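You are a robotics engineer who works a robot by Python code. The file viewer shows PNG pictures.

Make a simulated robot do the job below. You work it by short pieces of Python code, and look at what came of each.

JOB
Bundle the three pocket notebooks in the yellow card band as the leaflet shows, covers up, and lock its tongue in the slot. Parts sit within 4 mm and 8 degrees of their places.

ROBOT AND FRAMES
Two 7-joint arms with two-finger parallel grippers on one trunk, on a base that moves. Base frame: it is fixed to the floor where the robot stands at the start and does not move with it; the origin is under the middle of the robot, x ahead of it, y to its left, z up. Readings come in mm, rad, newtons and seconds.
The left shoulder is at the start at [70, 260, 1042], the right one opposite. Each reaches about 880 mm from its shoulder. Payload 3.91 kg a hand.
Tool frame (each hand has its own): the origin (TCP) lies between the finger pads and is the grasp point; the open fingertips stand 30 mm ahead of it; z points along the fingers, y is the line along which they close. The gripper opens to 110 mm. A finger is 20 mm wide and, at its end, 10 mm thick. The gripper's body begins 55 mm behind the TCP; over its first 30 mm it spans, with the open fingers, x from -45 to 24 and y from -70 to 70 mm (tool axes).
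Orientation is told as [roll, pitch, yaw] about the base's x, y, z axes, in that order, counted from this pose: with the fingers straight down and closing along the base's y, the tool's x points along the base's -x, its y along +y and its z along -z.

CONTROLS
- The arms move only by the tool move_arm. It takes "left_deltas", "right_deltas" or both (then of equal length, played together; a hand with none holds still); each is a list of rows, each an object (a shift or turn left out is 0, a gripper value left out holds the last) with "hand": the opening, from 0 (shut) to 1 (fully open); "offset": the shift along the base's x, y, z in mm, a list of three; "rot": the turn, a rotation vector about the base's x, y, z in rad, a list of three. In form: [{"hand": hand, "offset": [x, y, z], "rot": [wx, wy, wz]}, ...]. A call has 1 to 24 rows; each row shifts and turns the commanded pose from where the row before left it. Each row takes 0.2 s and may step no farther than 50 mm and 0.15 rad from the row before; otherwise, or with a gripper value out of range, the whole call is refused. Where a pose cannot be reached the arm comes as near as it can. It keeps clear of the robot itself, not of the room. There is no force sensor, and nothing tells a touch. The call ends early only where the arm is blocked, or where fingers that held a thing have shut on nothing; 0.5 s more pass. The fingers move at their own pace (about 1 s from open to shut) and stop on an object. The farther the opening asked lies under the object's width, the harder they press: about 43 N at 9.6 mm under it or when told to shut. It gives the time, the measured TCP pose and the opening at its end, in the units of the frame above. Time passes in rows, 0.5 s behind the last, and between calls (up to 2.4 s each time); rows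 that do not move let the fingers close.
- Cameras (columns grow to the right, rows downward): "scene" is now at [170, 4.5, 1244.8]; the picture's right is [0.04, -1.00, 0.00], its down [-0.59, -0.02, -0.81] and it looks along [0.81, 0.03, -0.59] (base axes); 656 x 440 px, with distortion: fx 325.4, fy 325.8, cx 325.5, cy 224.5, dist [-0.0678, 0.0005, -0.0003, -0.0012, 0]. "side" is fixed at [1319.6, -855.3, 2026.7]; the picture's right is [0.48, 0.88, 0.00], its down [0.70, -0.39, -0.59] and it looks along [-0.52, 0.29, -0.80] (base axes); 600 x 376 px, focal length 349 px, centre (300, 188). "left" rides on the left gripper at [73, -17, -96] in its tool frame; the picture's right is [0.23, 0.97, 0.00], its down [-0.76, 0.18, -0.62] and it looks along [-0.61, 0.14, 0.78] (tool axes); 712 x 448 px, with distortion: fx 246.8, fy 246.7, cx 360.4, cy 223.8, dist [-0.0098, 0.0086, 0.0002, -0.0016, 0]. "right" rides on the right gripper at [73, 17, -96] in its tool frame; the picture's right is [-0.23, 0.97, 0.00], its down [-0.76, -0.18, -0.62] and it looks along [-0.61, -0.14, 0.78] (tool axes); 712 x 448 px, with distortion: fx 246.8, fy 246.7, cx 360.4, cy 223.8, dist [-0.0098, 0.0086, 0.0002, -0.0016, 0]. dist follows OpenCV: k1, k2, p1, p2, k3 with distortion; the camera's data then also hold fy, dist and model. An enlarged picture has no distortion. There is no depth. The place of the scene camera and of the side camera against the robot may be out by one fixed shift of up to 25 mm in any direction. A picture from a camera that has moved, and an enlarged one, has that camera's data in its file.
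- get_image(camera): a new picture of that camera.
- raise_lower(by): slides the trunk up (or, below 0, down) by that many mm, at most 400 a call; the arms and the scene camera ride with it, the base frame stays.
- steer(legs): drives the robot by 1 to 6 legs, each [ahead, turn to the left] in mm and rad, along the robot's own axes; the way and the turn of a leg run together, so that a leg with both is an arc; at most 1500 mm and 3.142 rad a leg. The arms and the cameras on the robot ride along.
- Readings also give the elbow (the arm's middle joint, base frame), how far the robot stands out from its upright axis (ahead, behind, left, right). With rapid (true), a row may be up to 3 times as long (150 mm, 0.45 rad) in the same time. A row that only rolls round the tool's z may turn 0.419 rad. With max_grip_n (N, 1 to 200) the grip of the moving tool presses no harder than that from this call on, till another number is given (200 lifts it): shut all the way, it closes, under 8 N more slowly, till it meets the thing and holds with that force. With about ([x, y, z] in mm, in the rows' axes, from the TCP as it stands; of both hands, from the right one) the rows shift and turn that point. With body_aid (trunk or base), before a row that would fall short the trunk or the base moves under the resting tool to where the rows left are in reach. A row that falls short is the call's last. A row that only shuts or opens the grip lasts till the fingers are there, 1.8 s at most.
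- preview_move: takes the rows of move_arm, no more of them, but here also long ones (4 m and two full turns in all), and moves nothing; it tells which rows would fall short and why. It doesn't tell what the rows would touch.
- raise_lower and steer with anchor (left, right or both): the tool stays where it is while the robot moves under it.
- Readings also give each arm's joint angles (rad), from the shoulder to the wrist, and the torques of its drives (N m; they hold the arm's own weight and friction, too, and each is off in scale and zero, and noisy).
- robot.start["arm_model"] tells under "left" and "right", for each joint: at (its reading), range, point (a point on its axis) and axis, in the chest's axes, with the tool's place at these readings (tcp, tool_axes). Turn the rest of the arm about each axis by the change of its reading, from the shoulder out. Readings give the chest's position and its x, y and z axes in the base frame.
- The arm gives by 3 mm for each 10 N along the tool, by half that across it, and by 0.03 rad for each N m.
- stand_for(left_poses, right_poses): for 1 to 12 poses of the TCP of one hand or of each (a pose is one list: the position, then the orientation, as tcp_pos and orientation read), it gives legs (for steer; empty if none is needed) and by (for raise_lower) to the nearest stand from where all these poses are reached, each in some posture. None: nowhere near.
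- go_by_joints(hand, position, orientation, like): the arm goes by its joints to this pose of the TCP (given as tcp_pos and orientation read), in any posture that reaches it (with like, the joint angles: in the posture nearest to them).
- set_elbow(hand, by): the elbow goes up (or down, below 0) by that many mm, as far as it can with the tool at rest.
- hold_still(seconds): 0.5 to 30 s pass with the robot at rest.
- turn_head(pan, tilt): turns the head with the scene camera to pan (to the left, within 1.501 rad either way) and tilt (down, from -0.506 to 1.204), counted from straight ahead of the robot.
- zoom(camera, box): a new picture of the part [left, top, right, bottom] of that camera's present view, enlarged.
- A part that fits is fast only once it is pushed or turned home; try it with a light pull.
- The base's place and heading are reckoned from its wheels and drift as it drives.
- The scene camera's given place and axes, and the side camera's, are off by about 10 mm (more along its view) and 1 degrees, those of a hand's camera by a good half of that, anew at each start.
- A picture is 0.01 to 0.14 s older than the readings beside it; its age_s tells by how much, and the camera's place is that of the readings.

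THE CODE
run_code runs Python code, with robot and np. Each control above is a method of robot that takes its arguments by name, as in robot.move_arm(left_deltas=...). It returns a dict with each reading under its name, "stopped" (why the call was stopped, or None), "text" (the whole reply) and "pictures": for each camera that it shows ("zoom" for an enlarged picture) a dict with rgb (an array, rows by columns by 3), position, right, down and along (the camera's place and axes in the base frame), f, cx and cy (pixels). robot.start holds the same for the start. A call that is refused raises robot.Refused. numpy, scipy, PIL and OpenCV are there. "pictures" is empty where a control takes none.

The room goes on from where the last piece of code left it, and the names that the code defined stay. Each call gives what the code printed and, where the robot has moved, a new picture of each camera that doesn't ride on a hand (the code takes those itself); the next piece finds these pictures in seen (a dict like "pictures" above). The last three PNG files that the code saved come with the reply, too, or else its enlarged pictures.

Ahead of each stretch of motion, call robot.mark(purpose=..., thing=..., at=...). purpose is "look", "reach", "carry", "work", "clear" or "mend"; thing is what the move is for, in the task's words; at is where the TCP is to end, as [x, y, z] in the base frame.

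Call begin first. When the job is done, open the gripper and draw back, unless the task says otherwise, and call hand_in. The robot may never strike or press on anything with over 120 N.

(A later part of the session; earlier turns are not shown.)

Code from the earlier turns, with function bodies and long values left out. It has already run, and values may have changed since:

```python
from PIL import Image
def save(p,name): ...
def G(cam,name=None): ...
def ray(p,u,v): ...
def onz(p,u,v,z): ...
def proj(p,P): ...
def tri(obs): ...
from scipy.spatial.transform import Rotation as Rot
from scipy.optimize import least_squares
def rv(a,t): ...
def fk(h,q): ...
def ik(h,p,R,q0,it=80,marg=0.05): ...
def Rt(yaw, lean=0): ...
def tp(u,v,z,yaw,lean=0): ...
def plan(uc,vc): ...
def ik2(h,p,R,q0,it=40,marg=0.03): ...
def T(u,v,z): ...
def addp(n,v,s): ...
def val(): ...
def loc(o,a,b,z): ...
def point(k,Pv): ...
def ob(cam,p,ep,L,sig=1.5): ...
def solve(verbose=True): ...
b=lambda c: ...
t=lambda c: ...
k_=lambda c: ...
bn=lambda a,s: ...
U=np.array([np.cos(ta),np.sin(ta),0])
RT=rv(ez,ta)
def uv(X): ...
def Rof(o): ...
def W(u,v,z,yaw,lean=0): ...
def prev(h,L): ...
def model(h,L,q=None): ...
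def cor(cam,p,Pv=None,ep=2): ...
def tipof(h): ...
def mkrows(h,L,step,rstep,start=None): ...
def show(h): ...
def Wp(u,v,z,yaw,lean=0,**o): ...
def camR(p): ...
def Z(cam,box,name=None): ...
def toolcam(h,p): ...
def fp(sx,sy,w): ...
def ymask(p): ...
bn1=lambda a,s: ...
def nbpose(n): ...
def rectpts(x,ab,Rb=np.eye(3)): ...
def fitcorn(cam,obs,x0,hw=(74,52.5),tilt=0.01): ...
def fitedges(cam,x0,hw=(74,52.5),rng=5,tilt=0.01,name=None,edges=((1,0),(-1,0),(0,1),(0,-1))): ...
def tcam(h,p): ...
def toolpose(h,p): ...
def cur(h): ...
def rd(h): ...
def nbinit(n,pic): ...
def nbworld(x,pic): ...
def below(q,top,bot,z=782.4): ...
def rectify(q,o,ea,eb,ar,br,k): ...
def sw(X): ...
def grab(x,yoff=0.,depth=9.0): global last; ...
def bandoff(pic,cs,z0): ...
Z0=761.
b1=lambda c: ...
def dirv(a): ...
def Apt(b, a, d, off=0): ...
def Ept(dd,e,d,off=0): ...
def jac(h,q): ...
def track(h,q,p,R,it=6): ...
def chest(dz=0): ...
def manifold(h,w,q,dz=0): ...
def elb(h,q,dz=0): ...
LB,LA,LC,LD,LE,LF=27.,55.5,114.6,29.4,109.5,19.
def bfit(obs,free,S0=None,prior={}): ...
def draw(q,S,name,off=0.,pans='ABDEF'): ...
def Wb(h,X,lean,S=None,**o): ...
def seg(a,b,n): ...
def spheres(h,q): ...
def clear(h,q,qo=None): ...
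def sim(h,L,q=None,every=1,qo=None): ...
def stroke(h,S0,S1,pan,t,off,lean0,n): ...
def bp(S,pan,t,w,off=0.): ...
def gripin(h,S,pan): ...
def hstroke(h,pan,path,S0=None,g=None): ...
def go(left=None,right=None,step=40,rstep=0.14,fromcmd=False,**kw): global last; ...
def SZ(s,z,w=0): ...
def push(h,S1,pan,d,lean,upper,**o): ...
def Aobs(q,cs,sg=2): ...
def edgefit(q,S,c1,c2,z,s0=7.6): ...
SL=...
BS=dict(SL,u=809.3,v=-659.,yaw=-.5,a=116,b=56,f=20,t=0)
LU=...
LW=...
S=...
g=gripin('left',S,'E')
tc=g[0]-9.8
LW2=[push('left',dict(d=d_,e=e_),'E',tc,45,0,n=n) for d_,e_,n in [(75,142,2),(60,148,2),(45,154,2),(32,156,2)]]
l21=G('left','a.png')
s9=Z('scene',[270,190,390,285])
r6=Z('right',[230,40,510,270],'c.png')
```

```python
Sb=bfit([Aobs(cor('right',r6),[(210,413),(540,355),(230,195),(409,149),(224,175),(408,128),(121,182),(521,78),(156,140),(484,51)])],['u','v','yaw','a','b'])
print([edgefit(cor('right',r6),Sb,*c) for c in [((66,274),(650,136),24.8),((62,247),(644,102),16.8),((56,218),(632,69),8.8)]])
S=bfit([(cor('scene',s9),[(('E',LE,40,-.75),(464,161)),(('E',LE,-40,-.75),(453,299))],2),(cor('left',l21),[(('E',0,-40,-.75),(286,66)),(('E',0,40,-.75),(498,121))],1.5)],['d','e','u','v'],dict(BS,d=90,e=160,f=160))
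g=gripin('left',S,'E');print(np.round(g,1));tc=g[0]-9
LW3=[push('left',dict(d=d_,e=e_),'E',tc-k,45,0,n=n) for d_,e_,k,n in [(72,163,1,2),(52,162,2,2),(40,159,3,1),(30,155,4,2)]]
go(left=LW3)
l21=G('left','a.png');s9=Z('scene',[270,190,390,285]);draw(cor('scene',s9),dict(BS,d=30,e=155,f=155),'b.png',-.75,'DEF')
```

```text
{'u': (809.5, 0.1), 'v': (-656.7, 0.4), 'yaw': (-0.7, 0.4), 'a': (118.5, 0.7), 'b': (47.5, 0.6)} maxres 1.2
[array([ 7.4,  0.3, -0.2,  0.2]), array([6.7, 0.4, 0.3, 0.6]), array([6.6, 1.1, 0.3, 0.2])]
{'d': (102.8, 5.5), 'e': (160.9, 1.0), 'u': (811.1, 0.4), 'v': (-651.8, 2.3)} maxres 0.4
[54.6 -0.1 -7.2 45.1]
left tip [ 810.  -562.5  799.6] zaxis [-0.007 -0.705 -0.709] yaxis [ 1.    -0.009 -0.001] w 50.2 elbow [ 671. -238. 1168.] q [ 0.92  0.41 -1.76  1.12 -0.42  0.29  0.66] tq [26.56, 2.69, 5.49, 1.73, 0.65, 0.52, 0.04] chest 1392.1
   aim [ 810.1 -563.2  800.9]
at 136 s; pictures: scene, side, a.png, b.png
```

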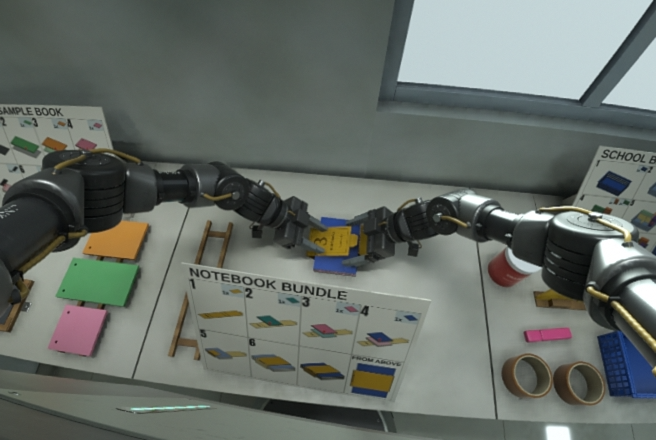

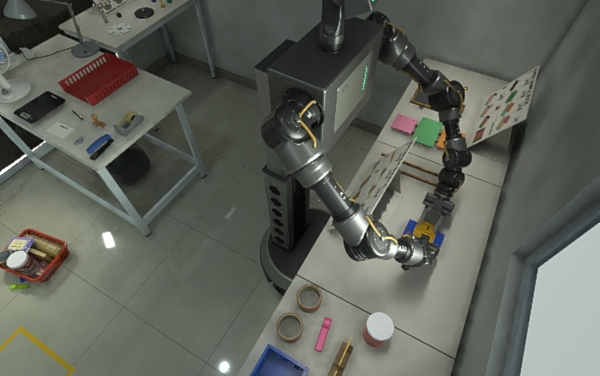

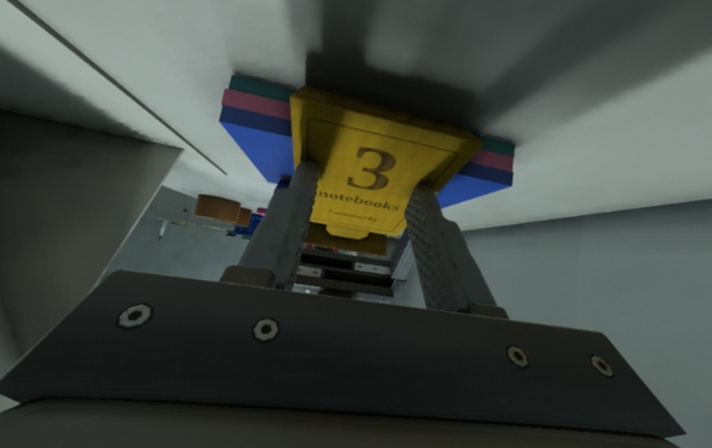

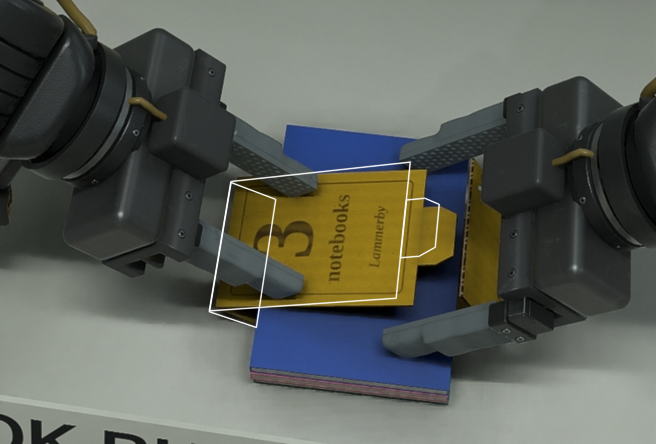

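```python
S=bfit([(cor('scene',s9),[(('E',LE,40,-.75),(426,169)),(('E',LE,-40,-.75),(413,305))],2),(cor('left',l21),[(('E',0,-40,-.75),(290,95)),(('E',0,40,-.75),(483,141))],1.5)],['d','e','u','v'],dict(BS,d=48,e=160,f=160,v=-657.5),prior=dict(v=1))
g=gripin('left',S,'E');print(np.round(g,1));tc=g[0]-9
BS['v']=-658.
LW4=[push('left',dict(d=d_,e=e_),'E',tc-k,45,0,n=n) for d_,e_,k,n in [(36,159,1,1),(25,153,2,2)]]
Sg=dict(BS,d=44,e=107,f=107)
LR=[push('left',dict(d=36,e=138),'E',tc-3,47,0,n=2),Wb('left',bp(Sg,'E',42,0,2),58,n=2),Wb('left',bp(Sg,'E',42,0,-3),64,n=2),Wb('left',bp(Sg,'E',42,0,-3),64,n=2,g=94)]
q=sim('left',LW4+LR,every=2)
LF_,_=hstroke('left','E',[(dict(d=58,e=138),1),(dict(d=75,e=170),1),(dict(d=90,e=180),1)],Sg,(42,0,3.3,64));sim('left',LF_,q);prev('left',LW4+LR+LF_)
go(left=LW4)
s9=Z('scene',[270,190,390,285]);draw(cor('scene',s9),dict(BS,d=25,e=153,f=153),'c.png',-.75,'DEF')
robot.mark(purpose='reach',thing='tongue flap of the yellow card band',at=LR[-1][0].tolist())
go(left=LR,fromcmd=True)
l21=G('left','a.png');s9=Z('scene',[260,180,380,280],'b.png')
```

```text
{'d': (40.0, 1.2), 'e': (162.7, 0.9), 'u': (810.1, 0.4), 'v': (-659.2, 0.8)} maxres 1.7
[44.7 -0.9 -6.8 44.8]
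0 e 0 mg 0.8 [ 0.91  0.41 -1.76  1.11 -0.41  0.3   0.65] [ 669. -237. 1168.] {'leaf': 80, 'jar': 464, 'table': 55, 'arm': 137}
2 e 0 mg 0.82 [ 0.91  0.45 -1.75  1.14 -0.4   0.33  0.65] [ 666. -224. 1171.] {'leaf': 84, 'jar': 477, 'table': 59, 'arm': 150}
4 e 0 mg 0.87 [ 0.81  0.47 -1.68  0.96 -0.27  0.72  0.57] [ 642. -215. 1148.] {'leaf': 74, 'jar': 520, 'table': 27, 'arm': 198}
5 e 0 mg 0.87 [ 0.81  0.47 -1.68  0.96 -0.27  0.72  0.57] [ 642. -215. 1148.] {'leaf': 74, 'jar': 520, 'table': 27, 'arm': 198}
0 e 0 mg 0.77 [ 1.01  0.39 -1.8   1.24 -0.57  0.06  0.77] [ 692. -247. 1194.] {'leaf': 109, 'jar': 439, 'table': 100, 'arm': 112}
1 e 0 mg 0.39 [ 1.11 -0.01 -1.93  0.97 -1.01 -0.18  1.04] [ 717. -397. 1214.] {'leaf': 126, 'jar': 349, 'table': 114, 'arm': 22}
2 e 0 mg 0.17 [ 1.08 -0.23 -2.02  0.65 -1.13 -0.13  1.01] [ 694. -475. 1209.] {'leaf': 113, 'jar': 318, 'table': 107, 'arm': -8}
every row is in reach
left tip [ 809.  -554.5  795.4] zaxis [-0.002 -0.706 -0.708] yaxis [ 1.    -0.009  0.006] w 50.2 elbow [ 667. -234. 1169.] q [ 0.91  0.42 -1.76  1.11 -0.41  0.3   0.64] tq [26.01, 2.66, 5.32, 2.17, 0.68, 0.62, 0.02] chest 1392.1
   aim [ 810.2 -553.4  796.3]
left tip [ 810.1 -532.1  823.1] zaxis [-0.007 -0.899 -0.438] yaxis [ 1.    -0.008  0.001] w 94.4 elbow [ 641. -215. 1149.] q [ 0.81  0.47 -1.67  0.96 -0.28  0.72  0.56] tq [26.95, 5.18, 5.23, 2.83, 0.83, 0.93, 0.08] chest 1392.1
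   aim [ 810.4 -531.7  822.5]
at 139 s; pictures: scene, side, c.png, a.png, b.png
```

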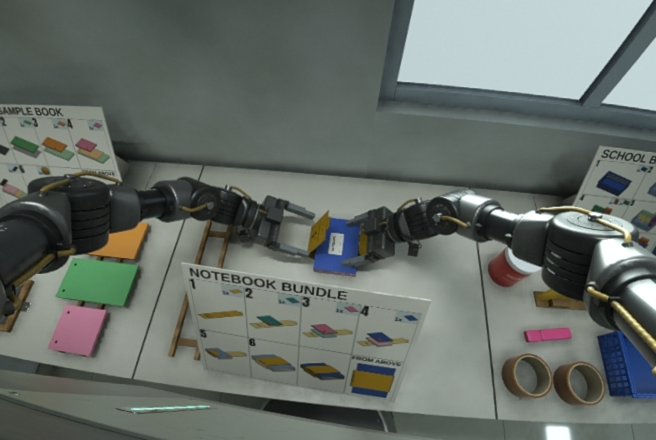

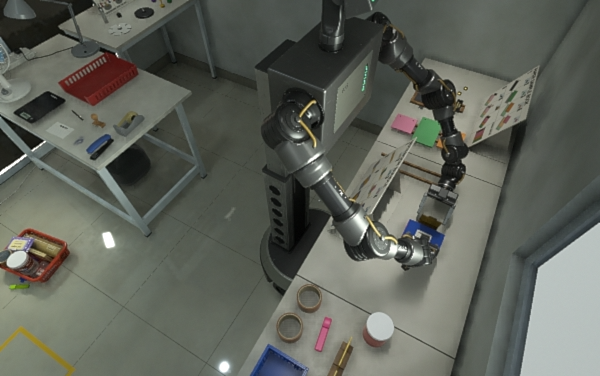

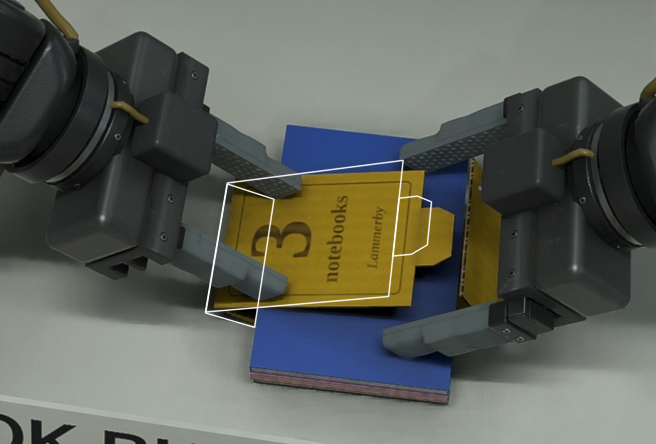

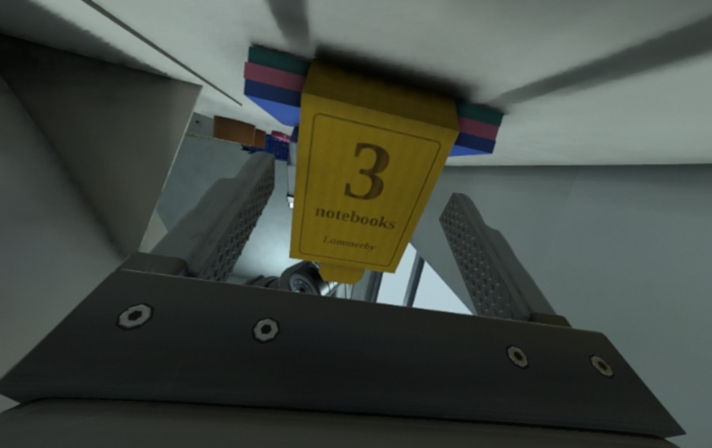

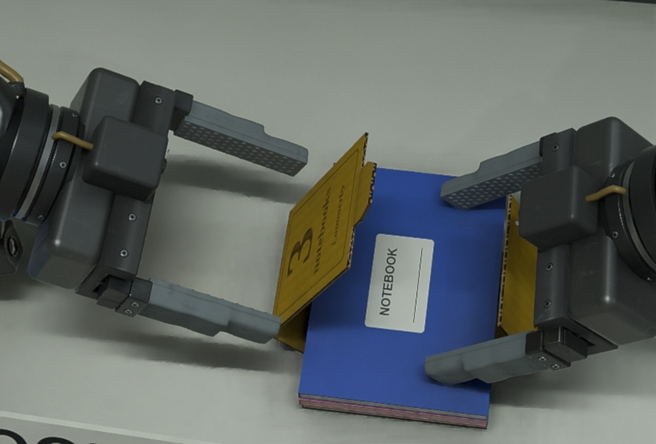

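```python
l22=Z('left',[240,45,510,295],'a.png')
```

```text
at 139 s; pictures: a.png
```

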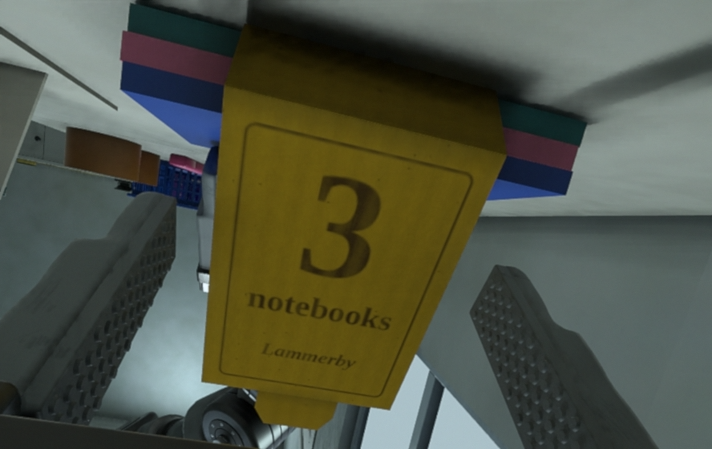

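```python
def Eobs(q,cs,sg=1.5):
    K=[('E',0,-40,-.75),('E',0,40,-.75),('E',LE,-40,-.75),('E',LE,40,-.75),('D',0,-40,-.75),('D',0,40,-.75)]
    return (q,[(k,c) for k,c in zip(K,cs) if c],sg)
SL=bfit([Eobs(cor('left',l22),[(224,85),(506,155),(202,381),(390,409),(242,26),(499,95)])],['u','v','yaw','d','e'],dict(BS,d=48,e=112,f=112))
print(np.round(gripin('left',SL,'E'),1))
Ss=bfit([Eobs(cor('scene',s9),[None,(290,211),(348,269),(365,132)]),(cor('scene',s9),[(('C',112.4,-74,24.8),(299,393)),(('C',7.4,-74,24.8),(488,416))],1.5)],['u','v','yaw','d','e'],SL)
e0=SL['e'];lam=70
Lg=Wb('left',bp(SL,'E',42,0,3.3),lam,SL);ql=sim('left',[Lg])
Lf,Sf=hstroke('left','E',[(dict(d=60,e=136,f=136),1)],SL,(42,0,3.3,lam));ql=sim('left',Lf,ql)
cr=bp(Sf,'F',0,0);print('crease',uv(cr))
def tpath(cr,al,be,lean=-40,**o):
    R=Wb('right',cr,lean,SL)[1];return Wb('right',cr-al*R[:,2]+(be-9.8)*R[:,0],lean,SL,**o)
qr=sim('right',[tpath(cr,14,-3),tpath(cr,4.7,12.4),tpath(cr,4.7,33),tpath(cr,-12.6,23.7),Wb('right',SZ(-8,15),-35)],qo=ql)
Li,_=hstroke('left','E',[(dict(d=75,e=165),1),(dict(d=90,e=180),1)],Sf,(42,0,3.3,lam-136+e0));sim('left',Li,ql,qo=qr)
```

```text
{'u': (810.6, 1.1), 'v': (-662.5, 0.6), 'yaw': (-0.3, 0.6), 'd': (48.2, 0.7), 'e': (113.2, 0.4)} maxres 4.2
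[ 38.3  -1.1 -12.4  64. ]
{'u': (810.1, 0.7), 'v': (-658.9, 0.8), 'yaw': (-0.4, 0.5), 'd': (48.8, 3.2), 'e': (114.1, 0.5)} maxres 1.2
0 e 0 mg 0.78 [ 0.76  0.4  -1.64  0.82 -0.23  0.86  0.55] [ 636. -241. 1130.] {'leaf': 52, 'jar': 508, 'table': 8, 'arm': 189}
0 e 0 mg 0.83 [ 0.91  0.43 -1.72  1.15 -0.42  0.3   0.65] [ 668. -230. 1170.] {'leaf': 83, 'jar': 462, 'table': 64, 'arm': 135}
crease [ 810.9 -612.   862.5]
0 e 0 mg 0.73 [ 1.06  0.32 -1.7   1.33 -0.62  0.06  0.83] [ 684. -974. 1209.] {'leaf': 122, 'jar': 209, 'table': 152, 'arm': 131}
1 e 0 mg 0.72 [ 1.04  0.32 -1.71  1.28 -0.6   0.08  0.8 ] [ 680. -971. 1201.] {'leaf': 128, 'jar': 199, 'table': 135, 'arm': 130}
2 e 0 mg 0.74 [ 1.02  0.34 -1.72  1.26 -0.58  0.11  0.76] [ 675. -978. 1196.] {'leaf': 135, 'jar': 180, 'table': 121, 'arm': 142}
3 e 0 mg 0.69 [ 1.01  0.29 -1.73  1.21 -0.57  0.11  0.76] [ 676. -960. 1190.] {'leaf': 134, 'jar': 197, 'table': 114, 'arm': 122}
4 e 0 mg 0.67 [ 0.95  0.27 -1.8   1.01 -0.54  0.18  0.66] [ 664. -952. 1169.] {'leaf': 132, 'jar': 148, 'table': 59, 'arm': 160}
0 e 0 mg 0.6 [ 1.06  0.2  -1.84  1.15 -0.77 -0.12  0.9 ] [ 711. -316. 1201.] {'leaf': 113, 'jar': 385, 'table': 112, 'arm': 83}
1 e 0 mg 0.38 [ 1.08 -0.02 -1.91  0.93 -0.98 -0.18  1.  ] [ 713. -401. 1207.] {'leaf': 118, 'jar': 341, 'table': 108, 'arm': 39}
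at 139 s; pictures: none, as the robot has not moved
```

```python
def Etool(pic,cs,z0):
    x,e=fitcorn(tcam('left',pic),list(zip([(1,-1),(1,1),(-1,-1),(-1,1)],cs)),np.array([-15,0,z0,0,0,0.]),hw=(54.9,40),tilt=1)
    Rb=Rot.from_rotvec(x[3:]).as_matrix();d=Rb.T@(np.array([0,0,30])-x[:3]);print('E in tool',x,'res',round(e,1),'t',round(54.9-d[0],1),'w',round(d[1],1),'off',round(d[2]-.75,1));return x,54.9-d[0],d[1],d[2]-.75
x,t_,w_,off=Etool(l22,[(224,85),(506,155),(202,381),(390,409)],42)
p,R=cur('left');Rb=R@Rot.from_rotvec(x[3:]).as_matrix()
X=p+30*R[:,2]+Rb@np.array([-(42-t_),-w_,3.3-off]);print(uv(X),uv(bp(SL,'E',42,0,3.3)))
assert np.linalg.norm(X-bp(SL,'E',42,0,3.3))<4
go(left=[Wb('left',X,66.3,dict(SL,yaw=-.5),n=3)])
l23=Z('left',[240,25,520,295],'a.png')
```

```text
E in tool [-16.823   0.943  39.997   0.001  -0.032   0.001] res 0.4 t 38.4 w -1.0 off -11.3
[ 811.  -546.8  820.4] [ 811.2 -547.9  820.2]
left tip [ 811.5 -548.9  819.2] zaxis [ 0.001 -0.914 -0.406] yaxis [ 1.    -0.001  0.006] w 94.4 elbow [ 642. -226. 1136.] q [ 0.78  0.44 -1.65  0.91 -0.26  0.75  0.55] tq [25.46, 5.33, 5.2, 3.2, 0.87, 0.69, 0.03] chest 1392.1
   aim [ 811.  -546.8  820.4]
at 140 s; pictures: scene, side, a.png
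```

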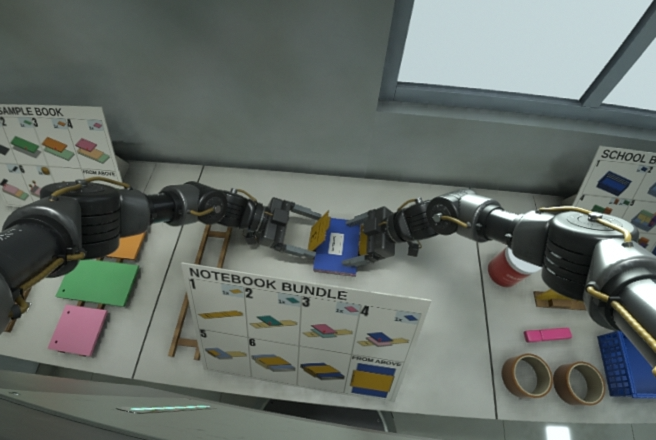

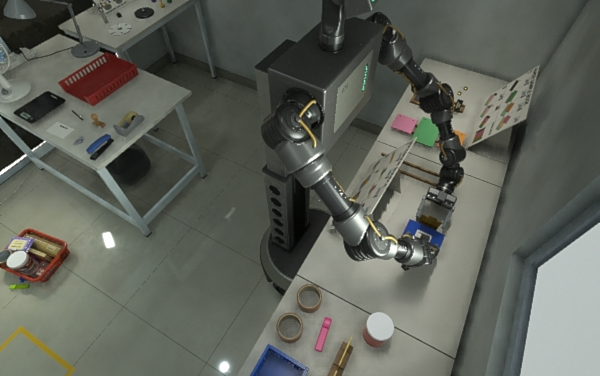

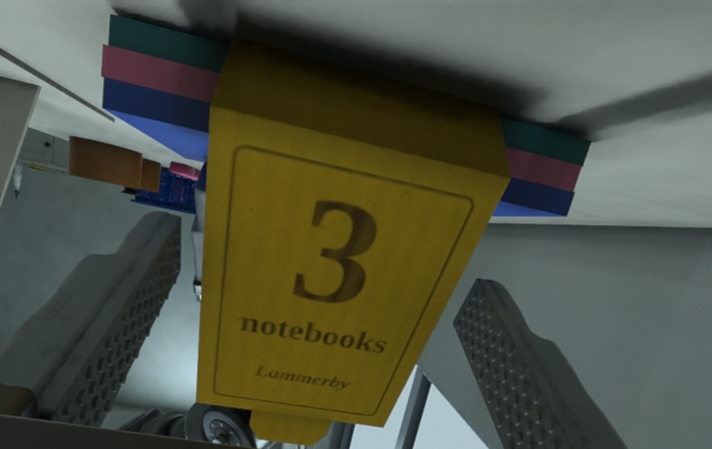

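```python
x,t_,w_,off=Etool(l23,[(210,105),(511,179),(197,402),(384,427)],25)
assert 2<off<6.5 and abs(w_)<2.5
last=robot.move_arm(left_deltas=[dict(hand=70/110)],max_grip_n=20);show('left')
p,R=cur('left');Rb=R@Rot.from_rotvec(x[3:]).as_matrix();dE=RT.T@(-Rb[:,0]);e0=np.degrees(np.arctan2(dE[2],dE[1]));DE=uv(p+R@x[:3]+Rb@[54.9,0,.75]);print(e0,DE)
d0=np.degrees(np.arcsin((DE[2]-Z0)/LD));print('d',d0,'v',DE[1]-LC-LD*np.cos(np.radians(d0)))
SL=dict(BS,u=810.,yaw=-.5,d=48.5,e=e0,f=e0);SL['v']=DE[1]-LC-LD*np.cos(np.radians(48.5));gE=gripin('left',SL,'E');print(SL,np.round(gE,1))
Lf,Sf=hstroke('left','E',[(dict(d=60,e=137,f=137),4)],SL,gE)
robot.mark(purpose='work',thing='fold the tongue',at=Lf[-1][0].tolist())
go(left=Lf)
l23=Z('left',[240,25,520,295],'a.png');s9=Z('scene',[280,195,390,285],'b.png');r6=Z('right',[230,40,510,270],'c.png')
```

```text
E in tool [-12.177   0.173  25.238   0.01    0.005  -0.001] res 0.7 t 42.7 w -0.1 off 4.1
left tip [ 811.4 -548.6  819.2] zaxis [ 0.002 -0.914 -0.406] yaxis [ 1.    -0.001  0.006] w 79.0 elbow [ 642. -226. 1136.] q [ 0.78  0.44 -1.65  0.91 -0.26  0.75  0.55] tq [25.52, 3.99, 4.37, 2.81, 0.91, 0.92, 0.07] chest 1392.1
114.23645263012548 [ 811.7 -527.4  781.9]
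d 45.30691440350251 v -662.6772822198664
{'u': 810.0, 'v': np.float64(-661.4810294175427), 'yaw': -0.5, 'b': 56, 'a': 116, 'd': 48.5, 'e': np.float64(114.23645263012548), 'f': np.float64(114.23645263012548), 't': 0} [41.7  0.4  4.5 66.1]
left tip [ 812.3 -565.4  813.9] zaxis [ 0.001 -0.688 -0.726] yaxis [ 1.    -0.008  0.008] w 79.0 elbow [ 677. -231. 1180.] q [ 0.95  0.43 -1.78  1.19 -0.42  0.23  0.7 ] tq [26.84, 3.06, 5.94, 2.59, 0.45, 1.16, 0.15] chest 1390.6
   aim [ 811.2 -565.8  811.6]
at 142 s; pictures: scene, side, a.png, b.png, c.png
```

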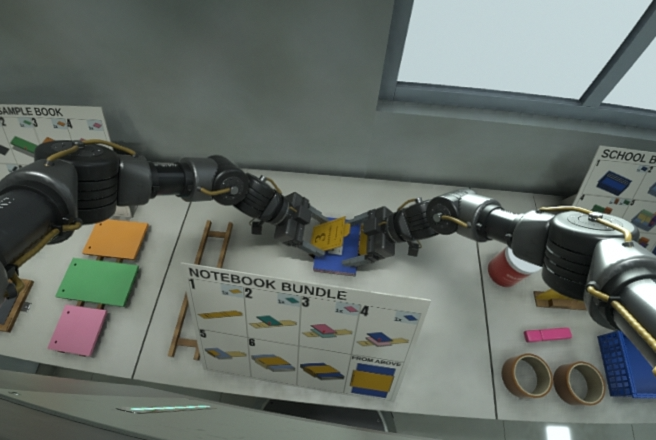

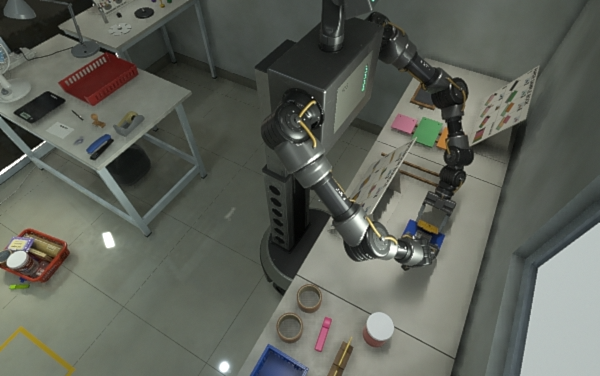

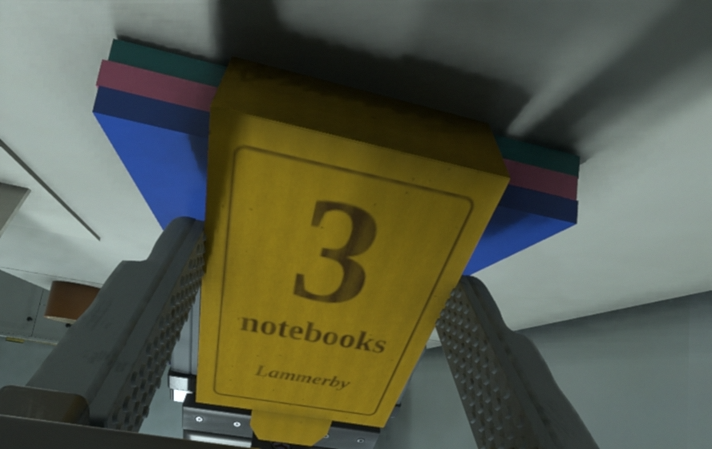

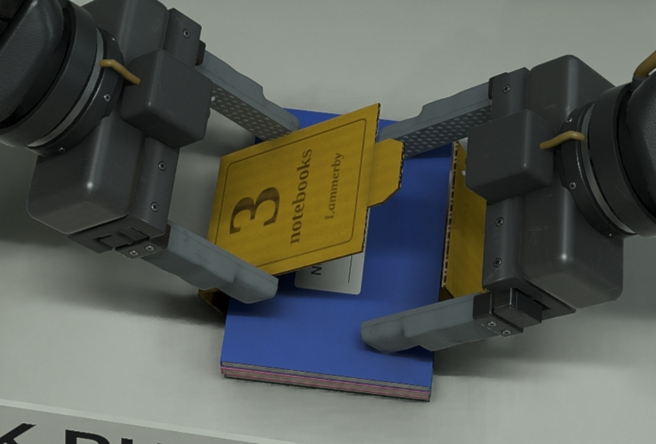

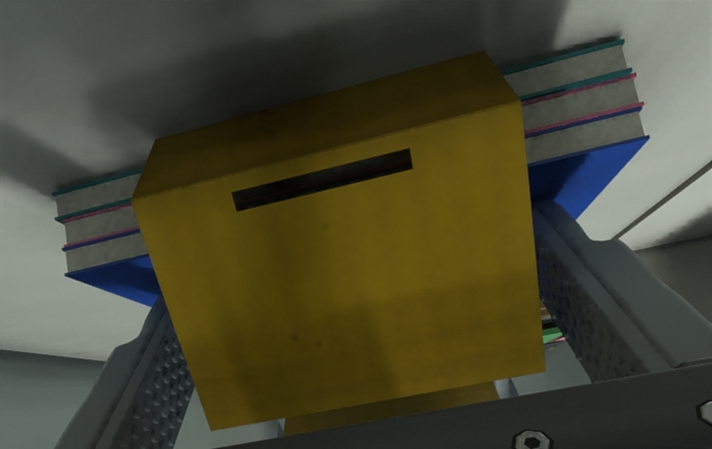

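```python
xE=x.copy()
def Enow():
    p,R=cur('left');Rb=R@Rot.from_rotvec(xE[3:]).as_matrix();dE=RT.T@(-Rb[:,0]);return p+R@xE[:3]+Rb@[-54.9,0,.75],np.degrees(np.arctan2(dE[2],dE[1]))%360
cr,e_=Enow();print(uv(cr),e_)
RT1=[Wb('right',SZ(36,40),-45,n=1),Wb('right',SZ(0,78),-43,n=2),tpath(cr,34,45,n=2),tpath(cr,34,5,n=3,g=14),tpath(cr,27,-7,n=2),tpath(cr,14,-5,n=2)]
sim('right',RT1,every=2)
robot.mark(purpose='reach',thing='tongue',at=RT1[-1][0].tolist())
go(right=RT1)
r7=Z('right',[260,70,480,270],'a.png');s9=Z('scene',[280,195,390,285],'b.png')
```

```text
[ 811.8 -611.5  862.7] 136.83159324097156
0 e 0 mg 0.66 [ 0.92  0.26 -1.74  1.02 -0.46  0.28  0.65] [ 658. -948. 1160.] {'leaf': 123, 'jar': 168, 'table': 58, 'arm': 130}
2 e 0 mg 0.81 [ 1.05  0.41 -1.72  1.33 -0.6   0.12  0.77] [  671. -1005.  1208.] {'leaf': 129, 'jar': 158, 'table': 136, 'arm': 166}
4 e 0 mg 0.75 [ 1.08  0.35 -1.69  1.38 -0.63  0.05  0.86] [ 685. -982. 1216.] {'leaf': 118, 'jar': 209, 'table': 164, 'arm': 134}
5 e 0 mg 0.72 [ 1.07  0.32 -1.7   1.34 -0.62  0.06  0.84] [ 684. -973. 1209.] {'leaf': 122, 'jar': 212, 'table': 153, 'arm': 124}
right tip [ 811.9 -608.3  881.9] zaxis [ 0.01   0.639 -0.769] yaxis [-1.     0.009 -0.005] w 36.3 elbow [ 684. -970. 1209.] q [ 1.07  0.32 -1.7   1.34 -0.61  0.05  0.84] tq [19.49, -1.04, 8.0, 2.29, 0.9, 0.38, 0.18] chest 1390.3
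   aim [ 811.8 -609.2  882.9]
at 146 s; pictures: scene, side, a.png, b.png
```

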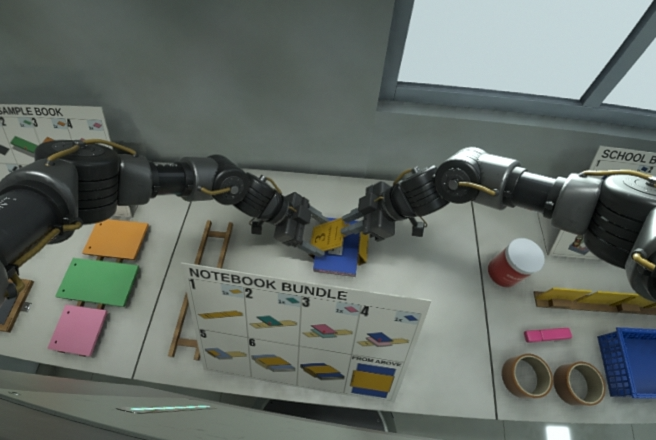

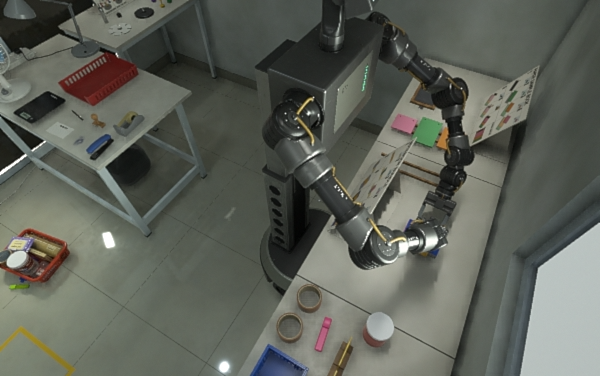

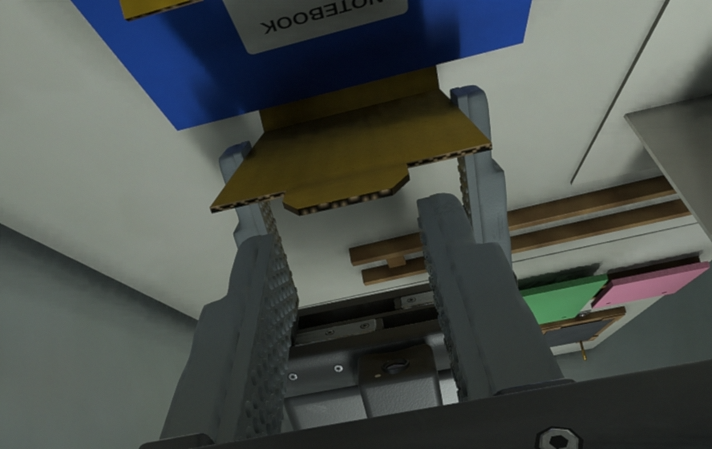

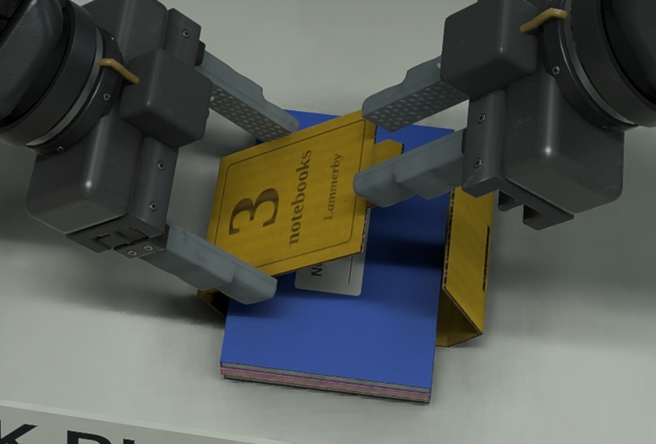

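```python
def crfit(pic,c1,c2):
    q=tcam('right',pic);f=lambda x:(proj(q,[x[:3]+[x[3],-40,x[4]],x[:3]-[x[3],-40,x[4]]])-[c1,c2]).ravel()
    s=least_squares(lambda x:np.r_[f(x),x[3:]/.4],[15,0,44,0,0]);p,R=toolpose('right',pic);X=p+R@s.x[:3];print('crease tool',s.x.round(1),'res',np.abs(s.fun).max().round(1),uv(X));return X
cr=crfit(r7,(211,209),(492,147))
assert np.linalg.norm(cr-Enow()[0])<4
last=robot.move_arm(right_deltas=[dict(hand=14/110)],max_grip_n=200);show('right')
RT2=[tpath(cr,al,be,n=1) for al,be in [(13.2,0),(12.3,4.3),(10.4,7.8),(7.6,10.6),(5.2,12.5),(5,19),(5,26),(5,32),(1,33),(-3.5,32.6)]]
robot.mark(purpose='work',thing='fold the tongue',at=RT2[-1][0].tolist())
go(right=RT2)
r7=Z('right',[260,70,480,270],'a.png');s9=Z('scene',[305,200,385,265],'b.png');l24=Z('left',[240,25,520,295],'c.png')
```

```text
crease tool [12.7  1.6 46.7  0.6  0.2] res 1.5 [ 810.5 -607.3  860.8]
right tip [ 812.6 -608.3  881.5] zaxis [ 0.01   0.639 -0.769] yaxis [-1.     0.009 -0.005] w 15.5 elbow [ 684. -973. 1208.] q [ 1.07  0.32 -1.7   1.33 -0.61  0.05  0.84] tq [20.48, -1.44, 8.63, 2.49, 0.98, 0.18, 0.17] chest 1390.3
right tip [ 809.6 -623.2  843.4] zaxis [ 0.002  0.646 -0.764] yaxis [-1.     0.01   0.006] w 15.5 elbow [ 674. -970. 1189.] q [ 1.01  0.31 -1.72  1.22 -0.57  0.12  0.76] tq [18.2, -1.66, 6.86, 2.3, 0.85, 0.24, 0.02] chest 1390.3
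   aim [ 810.4 -622.5  843.5]
at 149 s; pictures: scene, side, a.png, b.png, c.png
```

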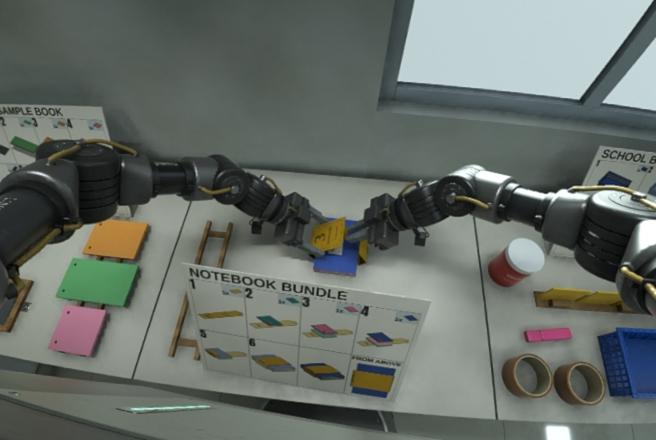

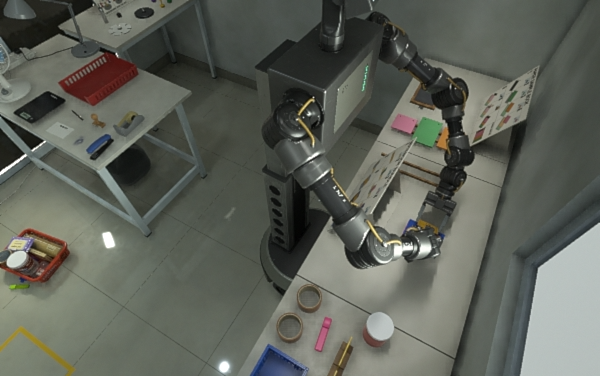

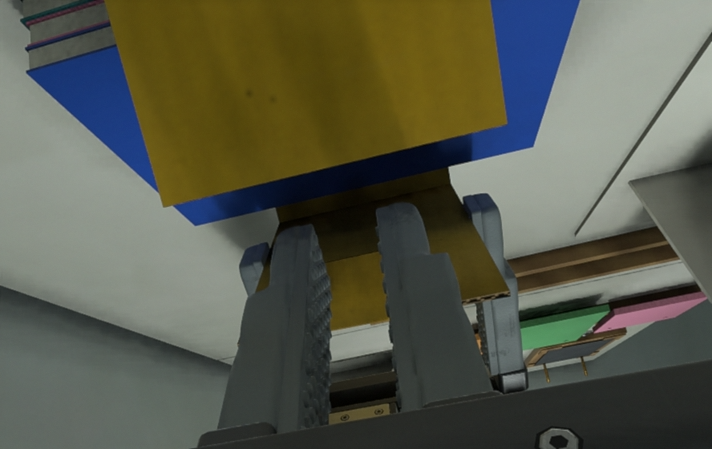

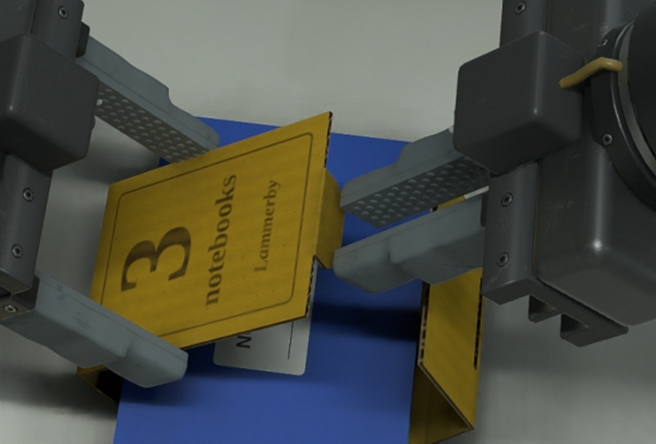

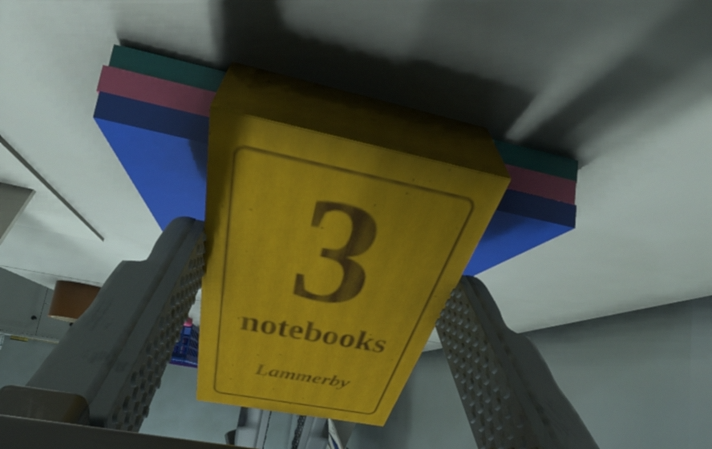

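```python
def onu(q,px,u): o,d=ray(q,*px);return o+d*(u-o@U)/(d@U)
q=cor('scene',s9);p,R=cur('right');uc=p+30*R[:,2]-9.7*R[:,0]
a=[onu(q,(331,111),850.5),onu(q,(308,315),770.5)];f_=[onu(q,(334,250),809.6-7.75),onu(q,(341,207),809.6+7.75)]
print('scene crease',[uv(x) for x in a],'finger corner',[uv(x) for x in f_],'kin',uv(uc))
qr=cor('right',r7);print('right cam corner',uv(onu(qr,(510,295),770.5)),tri([(qr,510,295),(q,308,315)]),uv(tri([(qr,510,295),(q,308,315)])[0]),'left',uv(Enow()[0]))
for c in (cr,Enow()[0],tri([(qr,510,295),(q,308,315)])[0]): print('alpha,beta of upper corner',(-(uc-c)@R[:,2]).round(1),((uc-c)@R[:,0]).round(1))
tq=tcam('right',r7);print('tongue tip / crease seen between fingers (tool z 32 / 27)',onz(tq,355,257,32),onz(tq,360,325,27))
Image.fromarray(s9['rgb']).crop((270,140,430,320)).resize((800,900),Image.BICUBIC).save('a.png')
```

```text
scene crease [array([ 850.5, -610.5,  861.6]), array([ 770.5, -609.5,  862.8])] finger corner [array([ 801.8, -616.4,  850.4]), array([ 817.4, -617.3,  853.3])] kin [ 809.7 -615.8  849.7]
right cam corner [ 770.5 -609.9  861.5] (array([ 972.284, -142.588,  861.601]), [0.3, 0.3]) [ 770.7 -609.6  861.6] left [ 811.3 -610.7  860.9]
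alpha,beta of upper corner -3.1 13.7
alpha,beta of upper corner -5.3 11.1
alpha,beta of upper corner -5.2 12.0
tongue tip / crease seen between fingers (tool z 32 / 27) [-3.636  0.007 32.   ] [-23.108  -3.053  27.   ]
at 149 s; pictures: a.png
```

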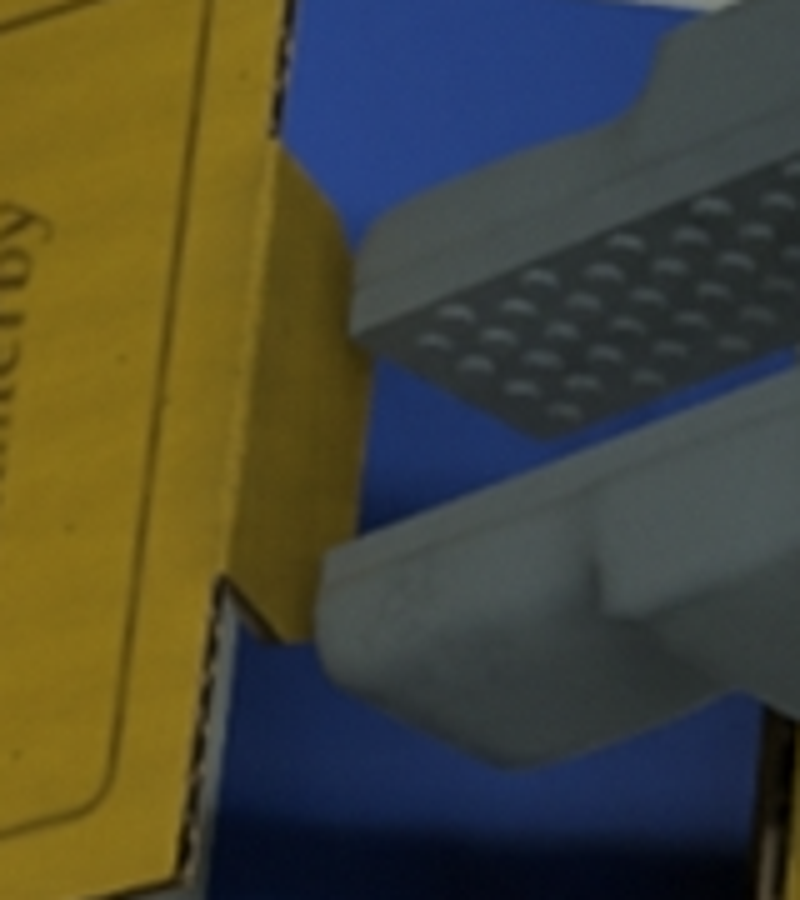

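```python
cr=T(810.4,-609.7,861.6)
def upath(ps,r=13,**o): a,b_=r*dirv(ps);return tpath(cr,a,b_+19.5,**o)
go(right=[upath(ps,n=1) for ps in (122,131,140)])
r7=Z('right',[260,70,480,270],'a.png');s9=Z('scene',[305,200,385,265],'b.png');l24=Z('left',[240,25,520,295],'c.png')
```

```text
right tip [ 810.9 -618.   841.4] zaxis [ 0.009  0.638 -0.77 ] yaxis [-1.     0.011 -0.003] w 15.5 elbow [ 677. -962. 1190.] q [ 1.01  0.3  -1.72  1.22 -0.57  0.1   0.76] tq [19.32, -1.61, 7.32, 2.93, 0.94, 0.33, 0.18] chest 1390.3
   aim [ 810.3 -617.1  842.4]
at 150 s; pictures: scene, side, a.png, b.png, c.png
```

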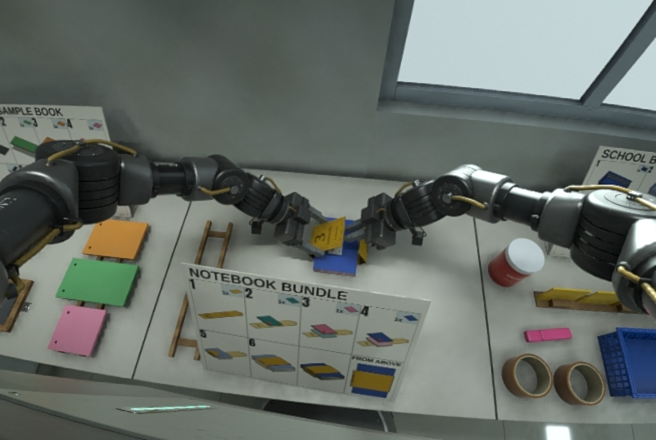

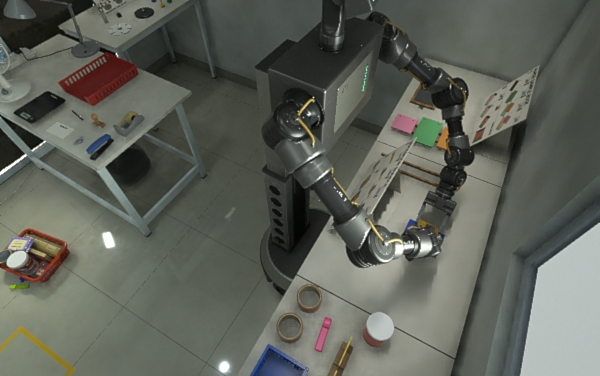

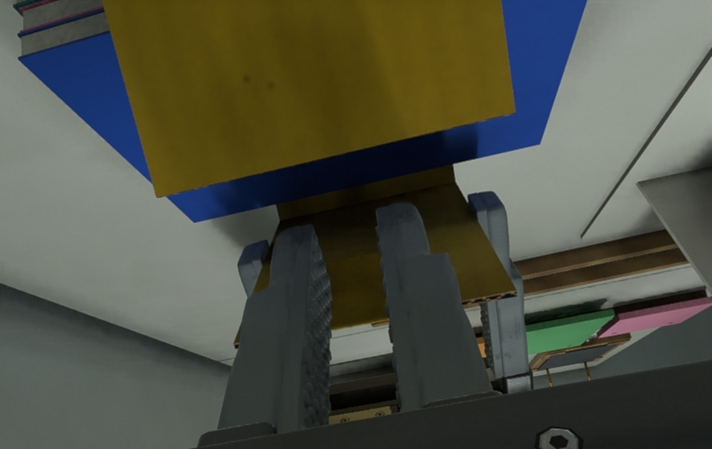

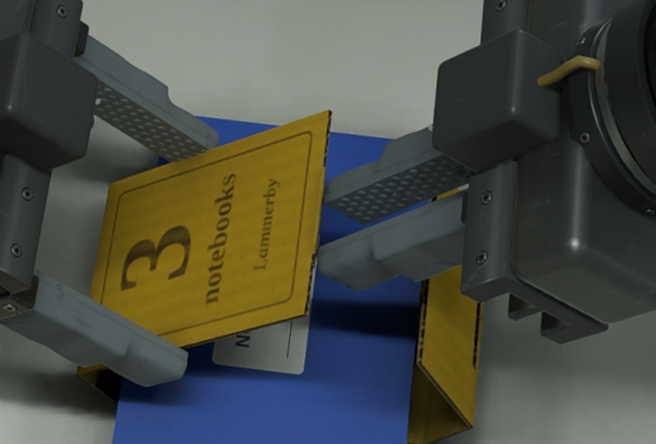

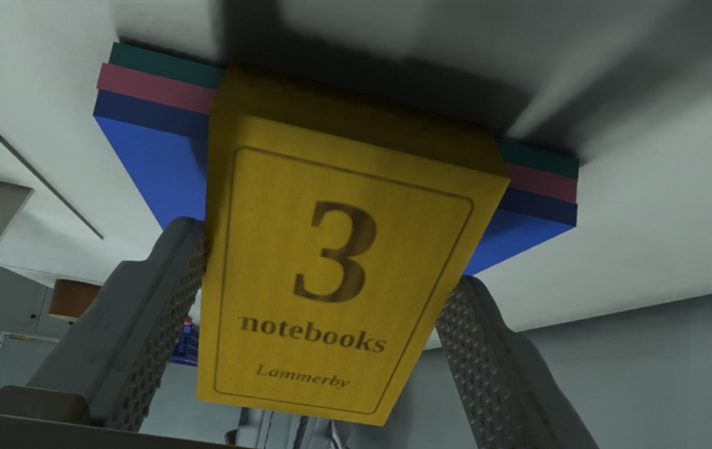

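```python
go(right=[upath(ps,12.3,n=1) for ps in (149,157,164)],fromcmd=True)
s8=Z('scene',[305,200,385,265],'c.png')
RBk=[upath(135,12.5,n=1),upath(105,13,n=1),Wb('right',T(810.3,-640,853),-40,SL,n=2),Wb('right',T(810.3,-664,854),-38,SL,n=2,g=50)]
robot.mark(purpose='reach',thing='slot wall of the yellow card band',at=Wb('right',SZ(-8,15),-35)[0].tolist())
go(right=RBk,fromcmd=True)
r7=Z('right',[260,130,480,290],'a.png');s9=Z('scene',[305,200,385,265],'b.png');save(s8,'c.png')
```

```text
right tip [ 811.1 -610.9  843.8] zaxis [ 0.009  0.639 -0.769] yaxis [-1.     0.012 -0.002] w 15.5 elbow [ 678. -958. 1190.] q [ 1.01  0.28 -1.72  1.21 -0.57  0.09  0.76] tq [19.64, -2.34, 8.06, 2.41, 0.96, 0.33, 0.17] chest 1390.3
   aim [ 810.4 -612.1  844.1]
right tip [ 811.2 -663.5  852.8] zaxis [ 0.004  0.613 -0.79 ] yaxis [-1.     0.006 -0.001] w 50.5 elbow [  673. -1001.  1207.] q [ 1.04  0.39 -1.72  1.3  -0.62  0.1   0.75] tq [19.56, -0.82, 6.96, 1.78, 0.91, 0.37, 0.11] chest 1390.3
   aim [ 810.3 -664.   854. ]
at 152 s; pictures: scene, side, a.png, b.png, c.png
```

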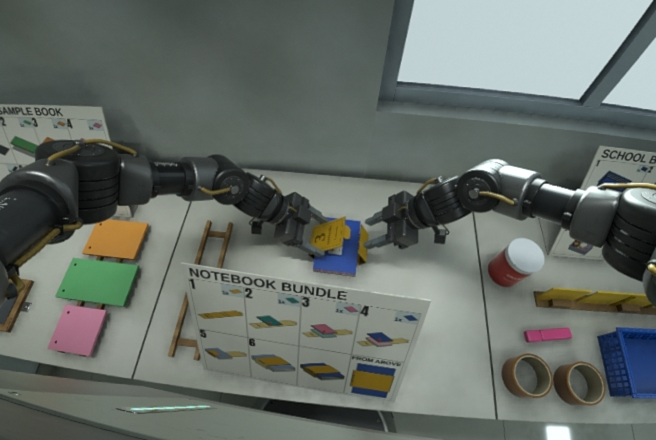

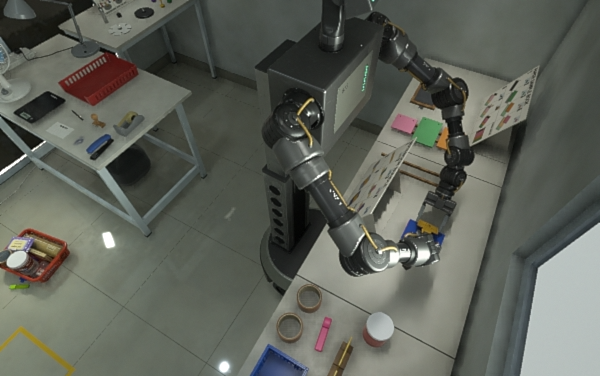

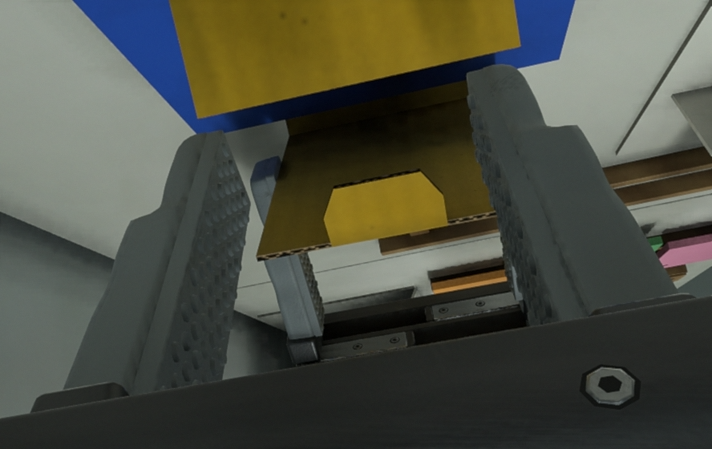

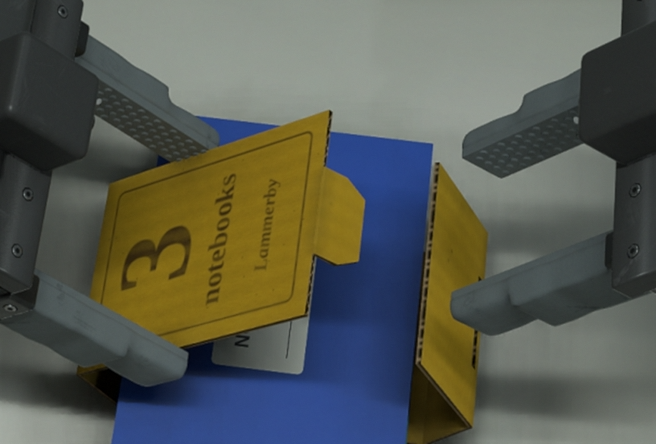

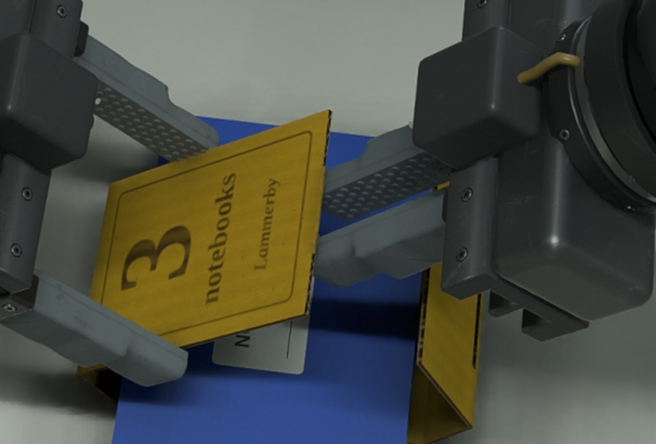

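```python
q=cor('scene',s9);qr=cor('right',r7)
P_={'root far':((331,246),(326,167)),'root near':((448,223),(315,254)),'tip far':((333,188),(365,199)),'tip near':((421,172),(359,261)),'E far':((257,259),(331,111)),'A far':((197,118),(438,164)),'A near':((521,46),(419,362))}
X={k:tri([(qr,*a),(q,*b_)]) for k,(a,b_) in P_.items()}
for k,v in X.items():print(k,uv(v[0]),v[1])
d=uv(X['tip far'][0]+X['tip near'][0]-X['root far'][0]-X['root near'][0])/2;print(d,np.linalg.norm(d),np.degrees(np.arctan2(d[2],d[1]))%360,Enow()[1])
print('A/B crease',uv(onu(q,(472,427),769.7)),uv(onu(q,(488,234),849.7)),'D/E',uv(onu(q,(77,368),771)),'blue',uv(onz(q,433,144,785.8)))
```

```text
root far [ 828.1 -611.1  859.9] [0.7, 0.7]
root near [ 794.1 -610.4  859.8] [0.7, 0.7]
tip far [ 822.9 -625.9  848.3] [1.0, 1.0]
tip near [ 798.7 -625.8  848.9] [0.6, 0.6]
E far [ 850.7 -610.8  859.3] [0.9, 0.9]
A far [ 849.6 -651.6  832.1] [0.3, 0.3]
A near [ 770.5 -650.1  832.7] [0.5, 0.5]
[ -0.3  -15.15 -11.25] 18.872599185061926 216.59662890943918 136.82429947982263
A/B crease [ 769.7 -674.1  783. ] [ 849.7 -675.9  781.9] D/E [ 771.  -529.   794.7] blue [ 884.3 -652.2  785.8]
at 152 s; pictures: none, as the robot has not moved
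```

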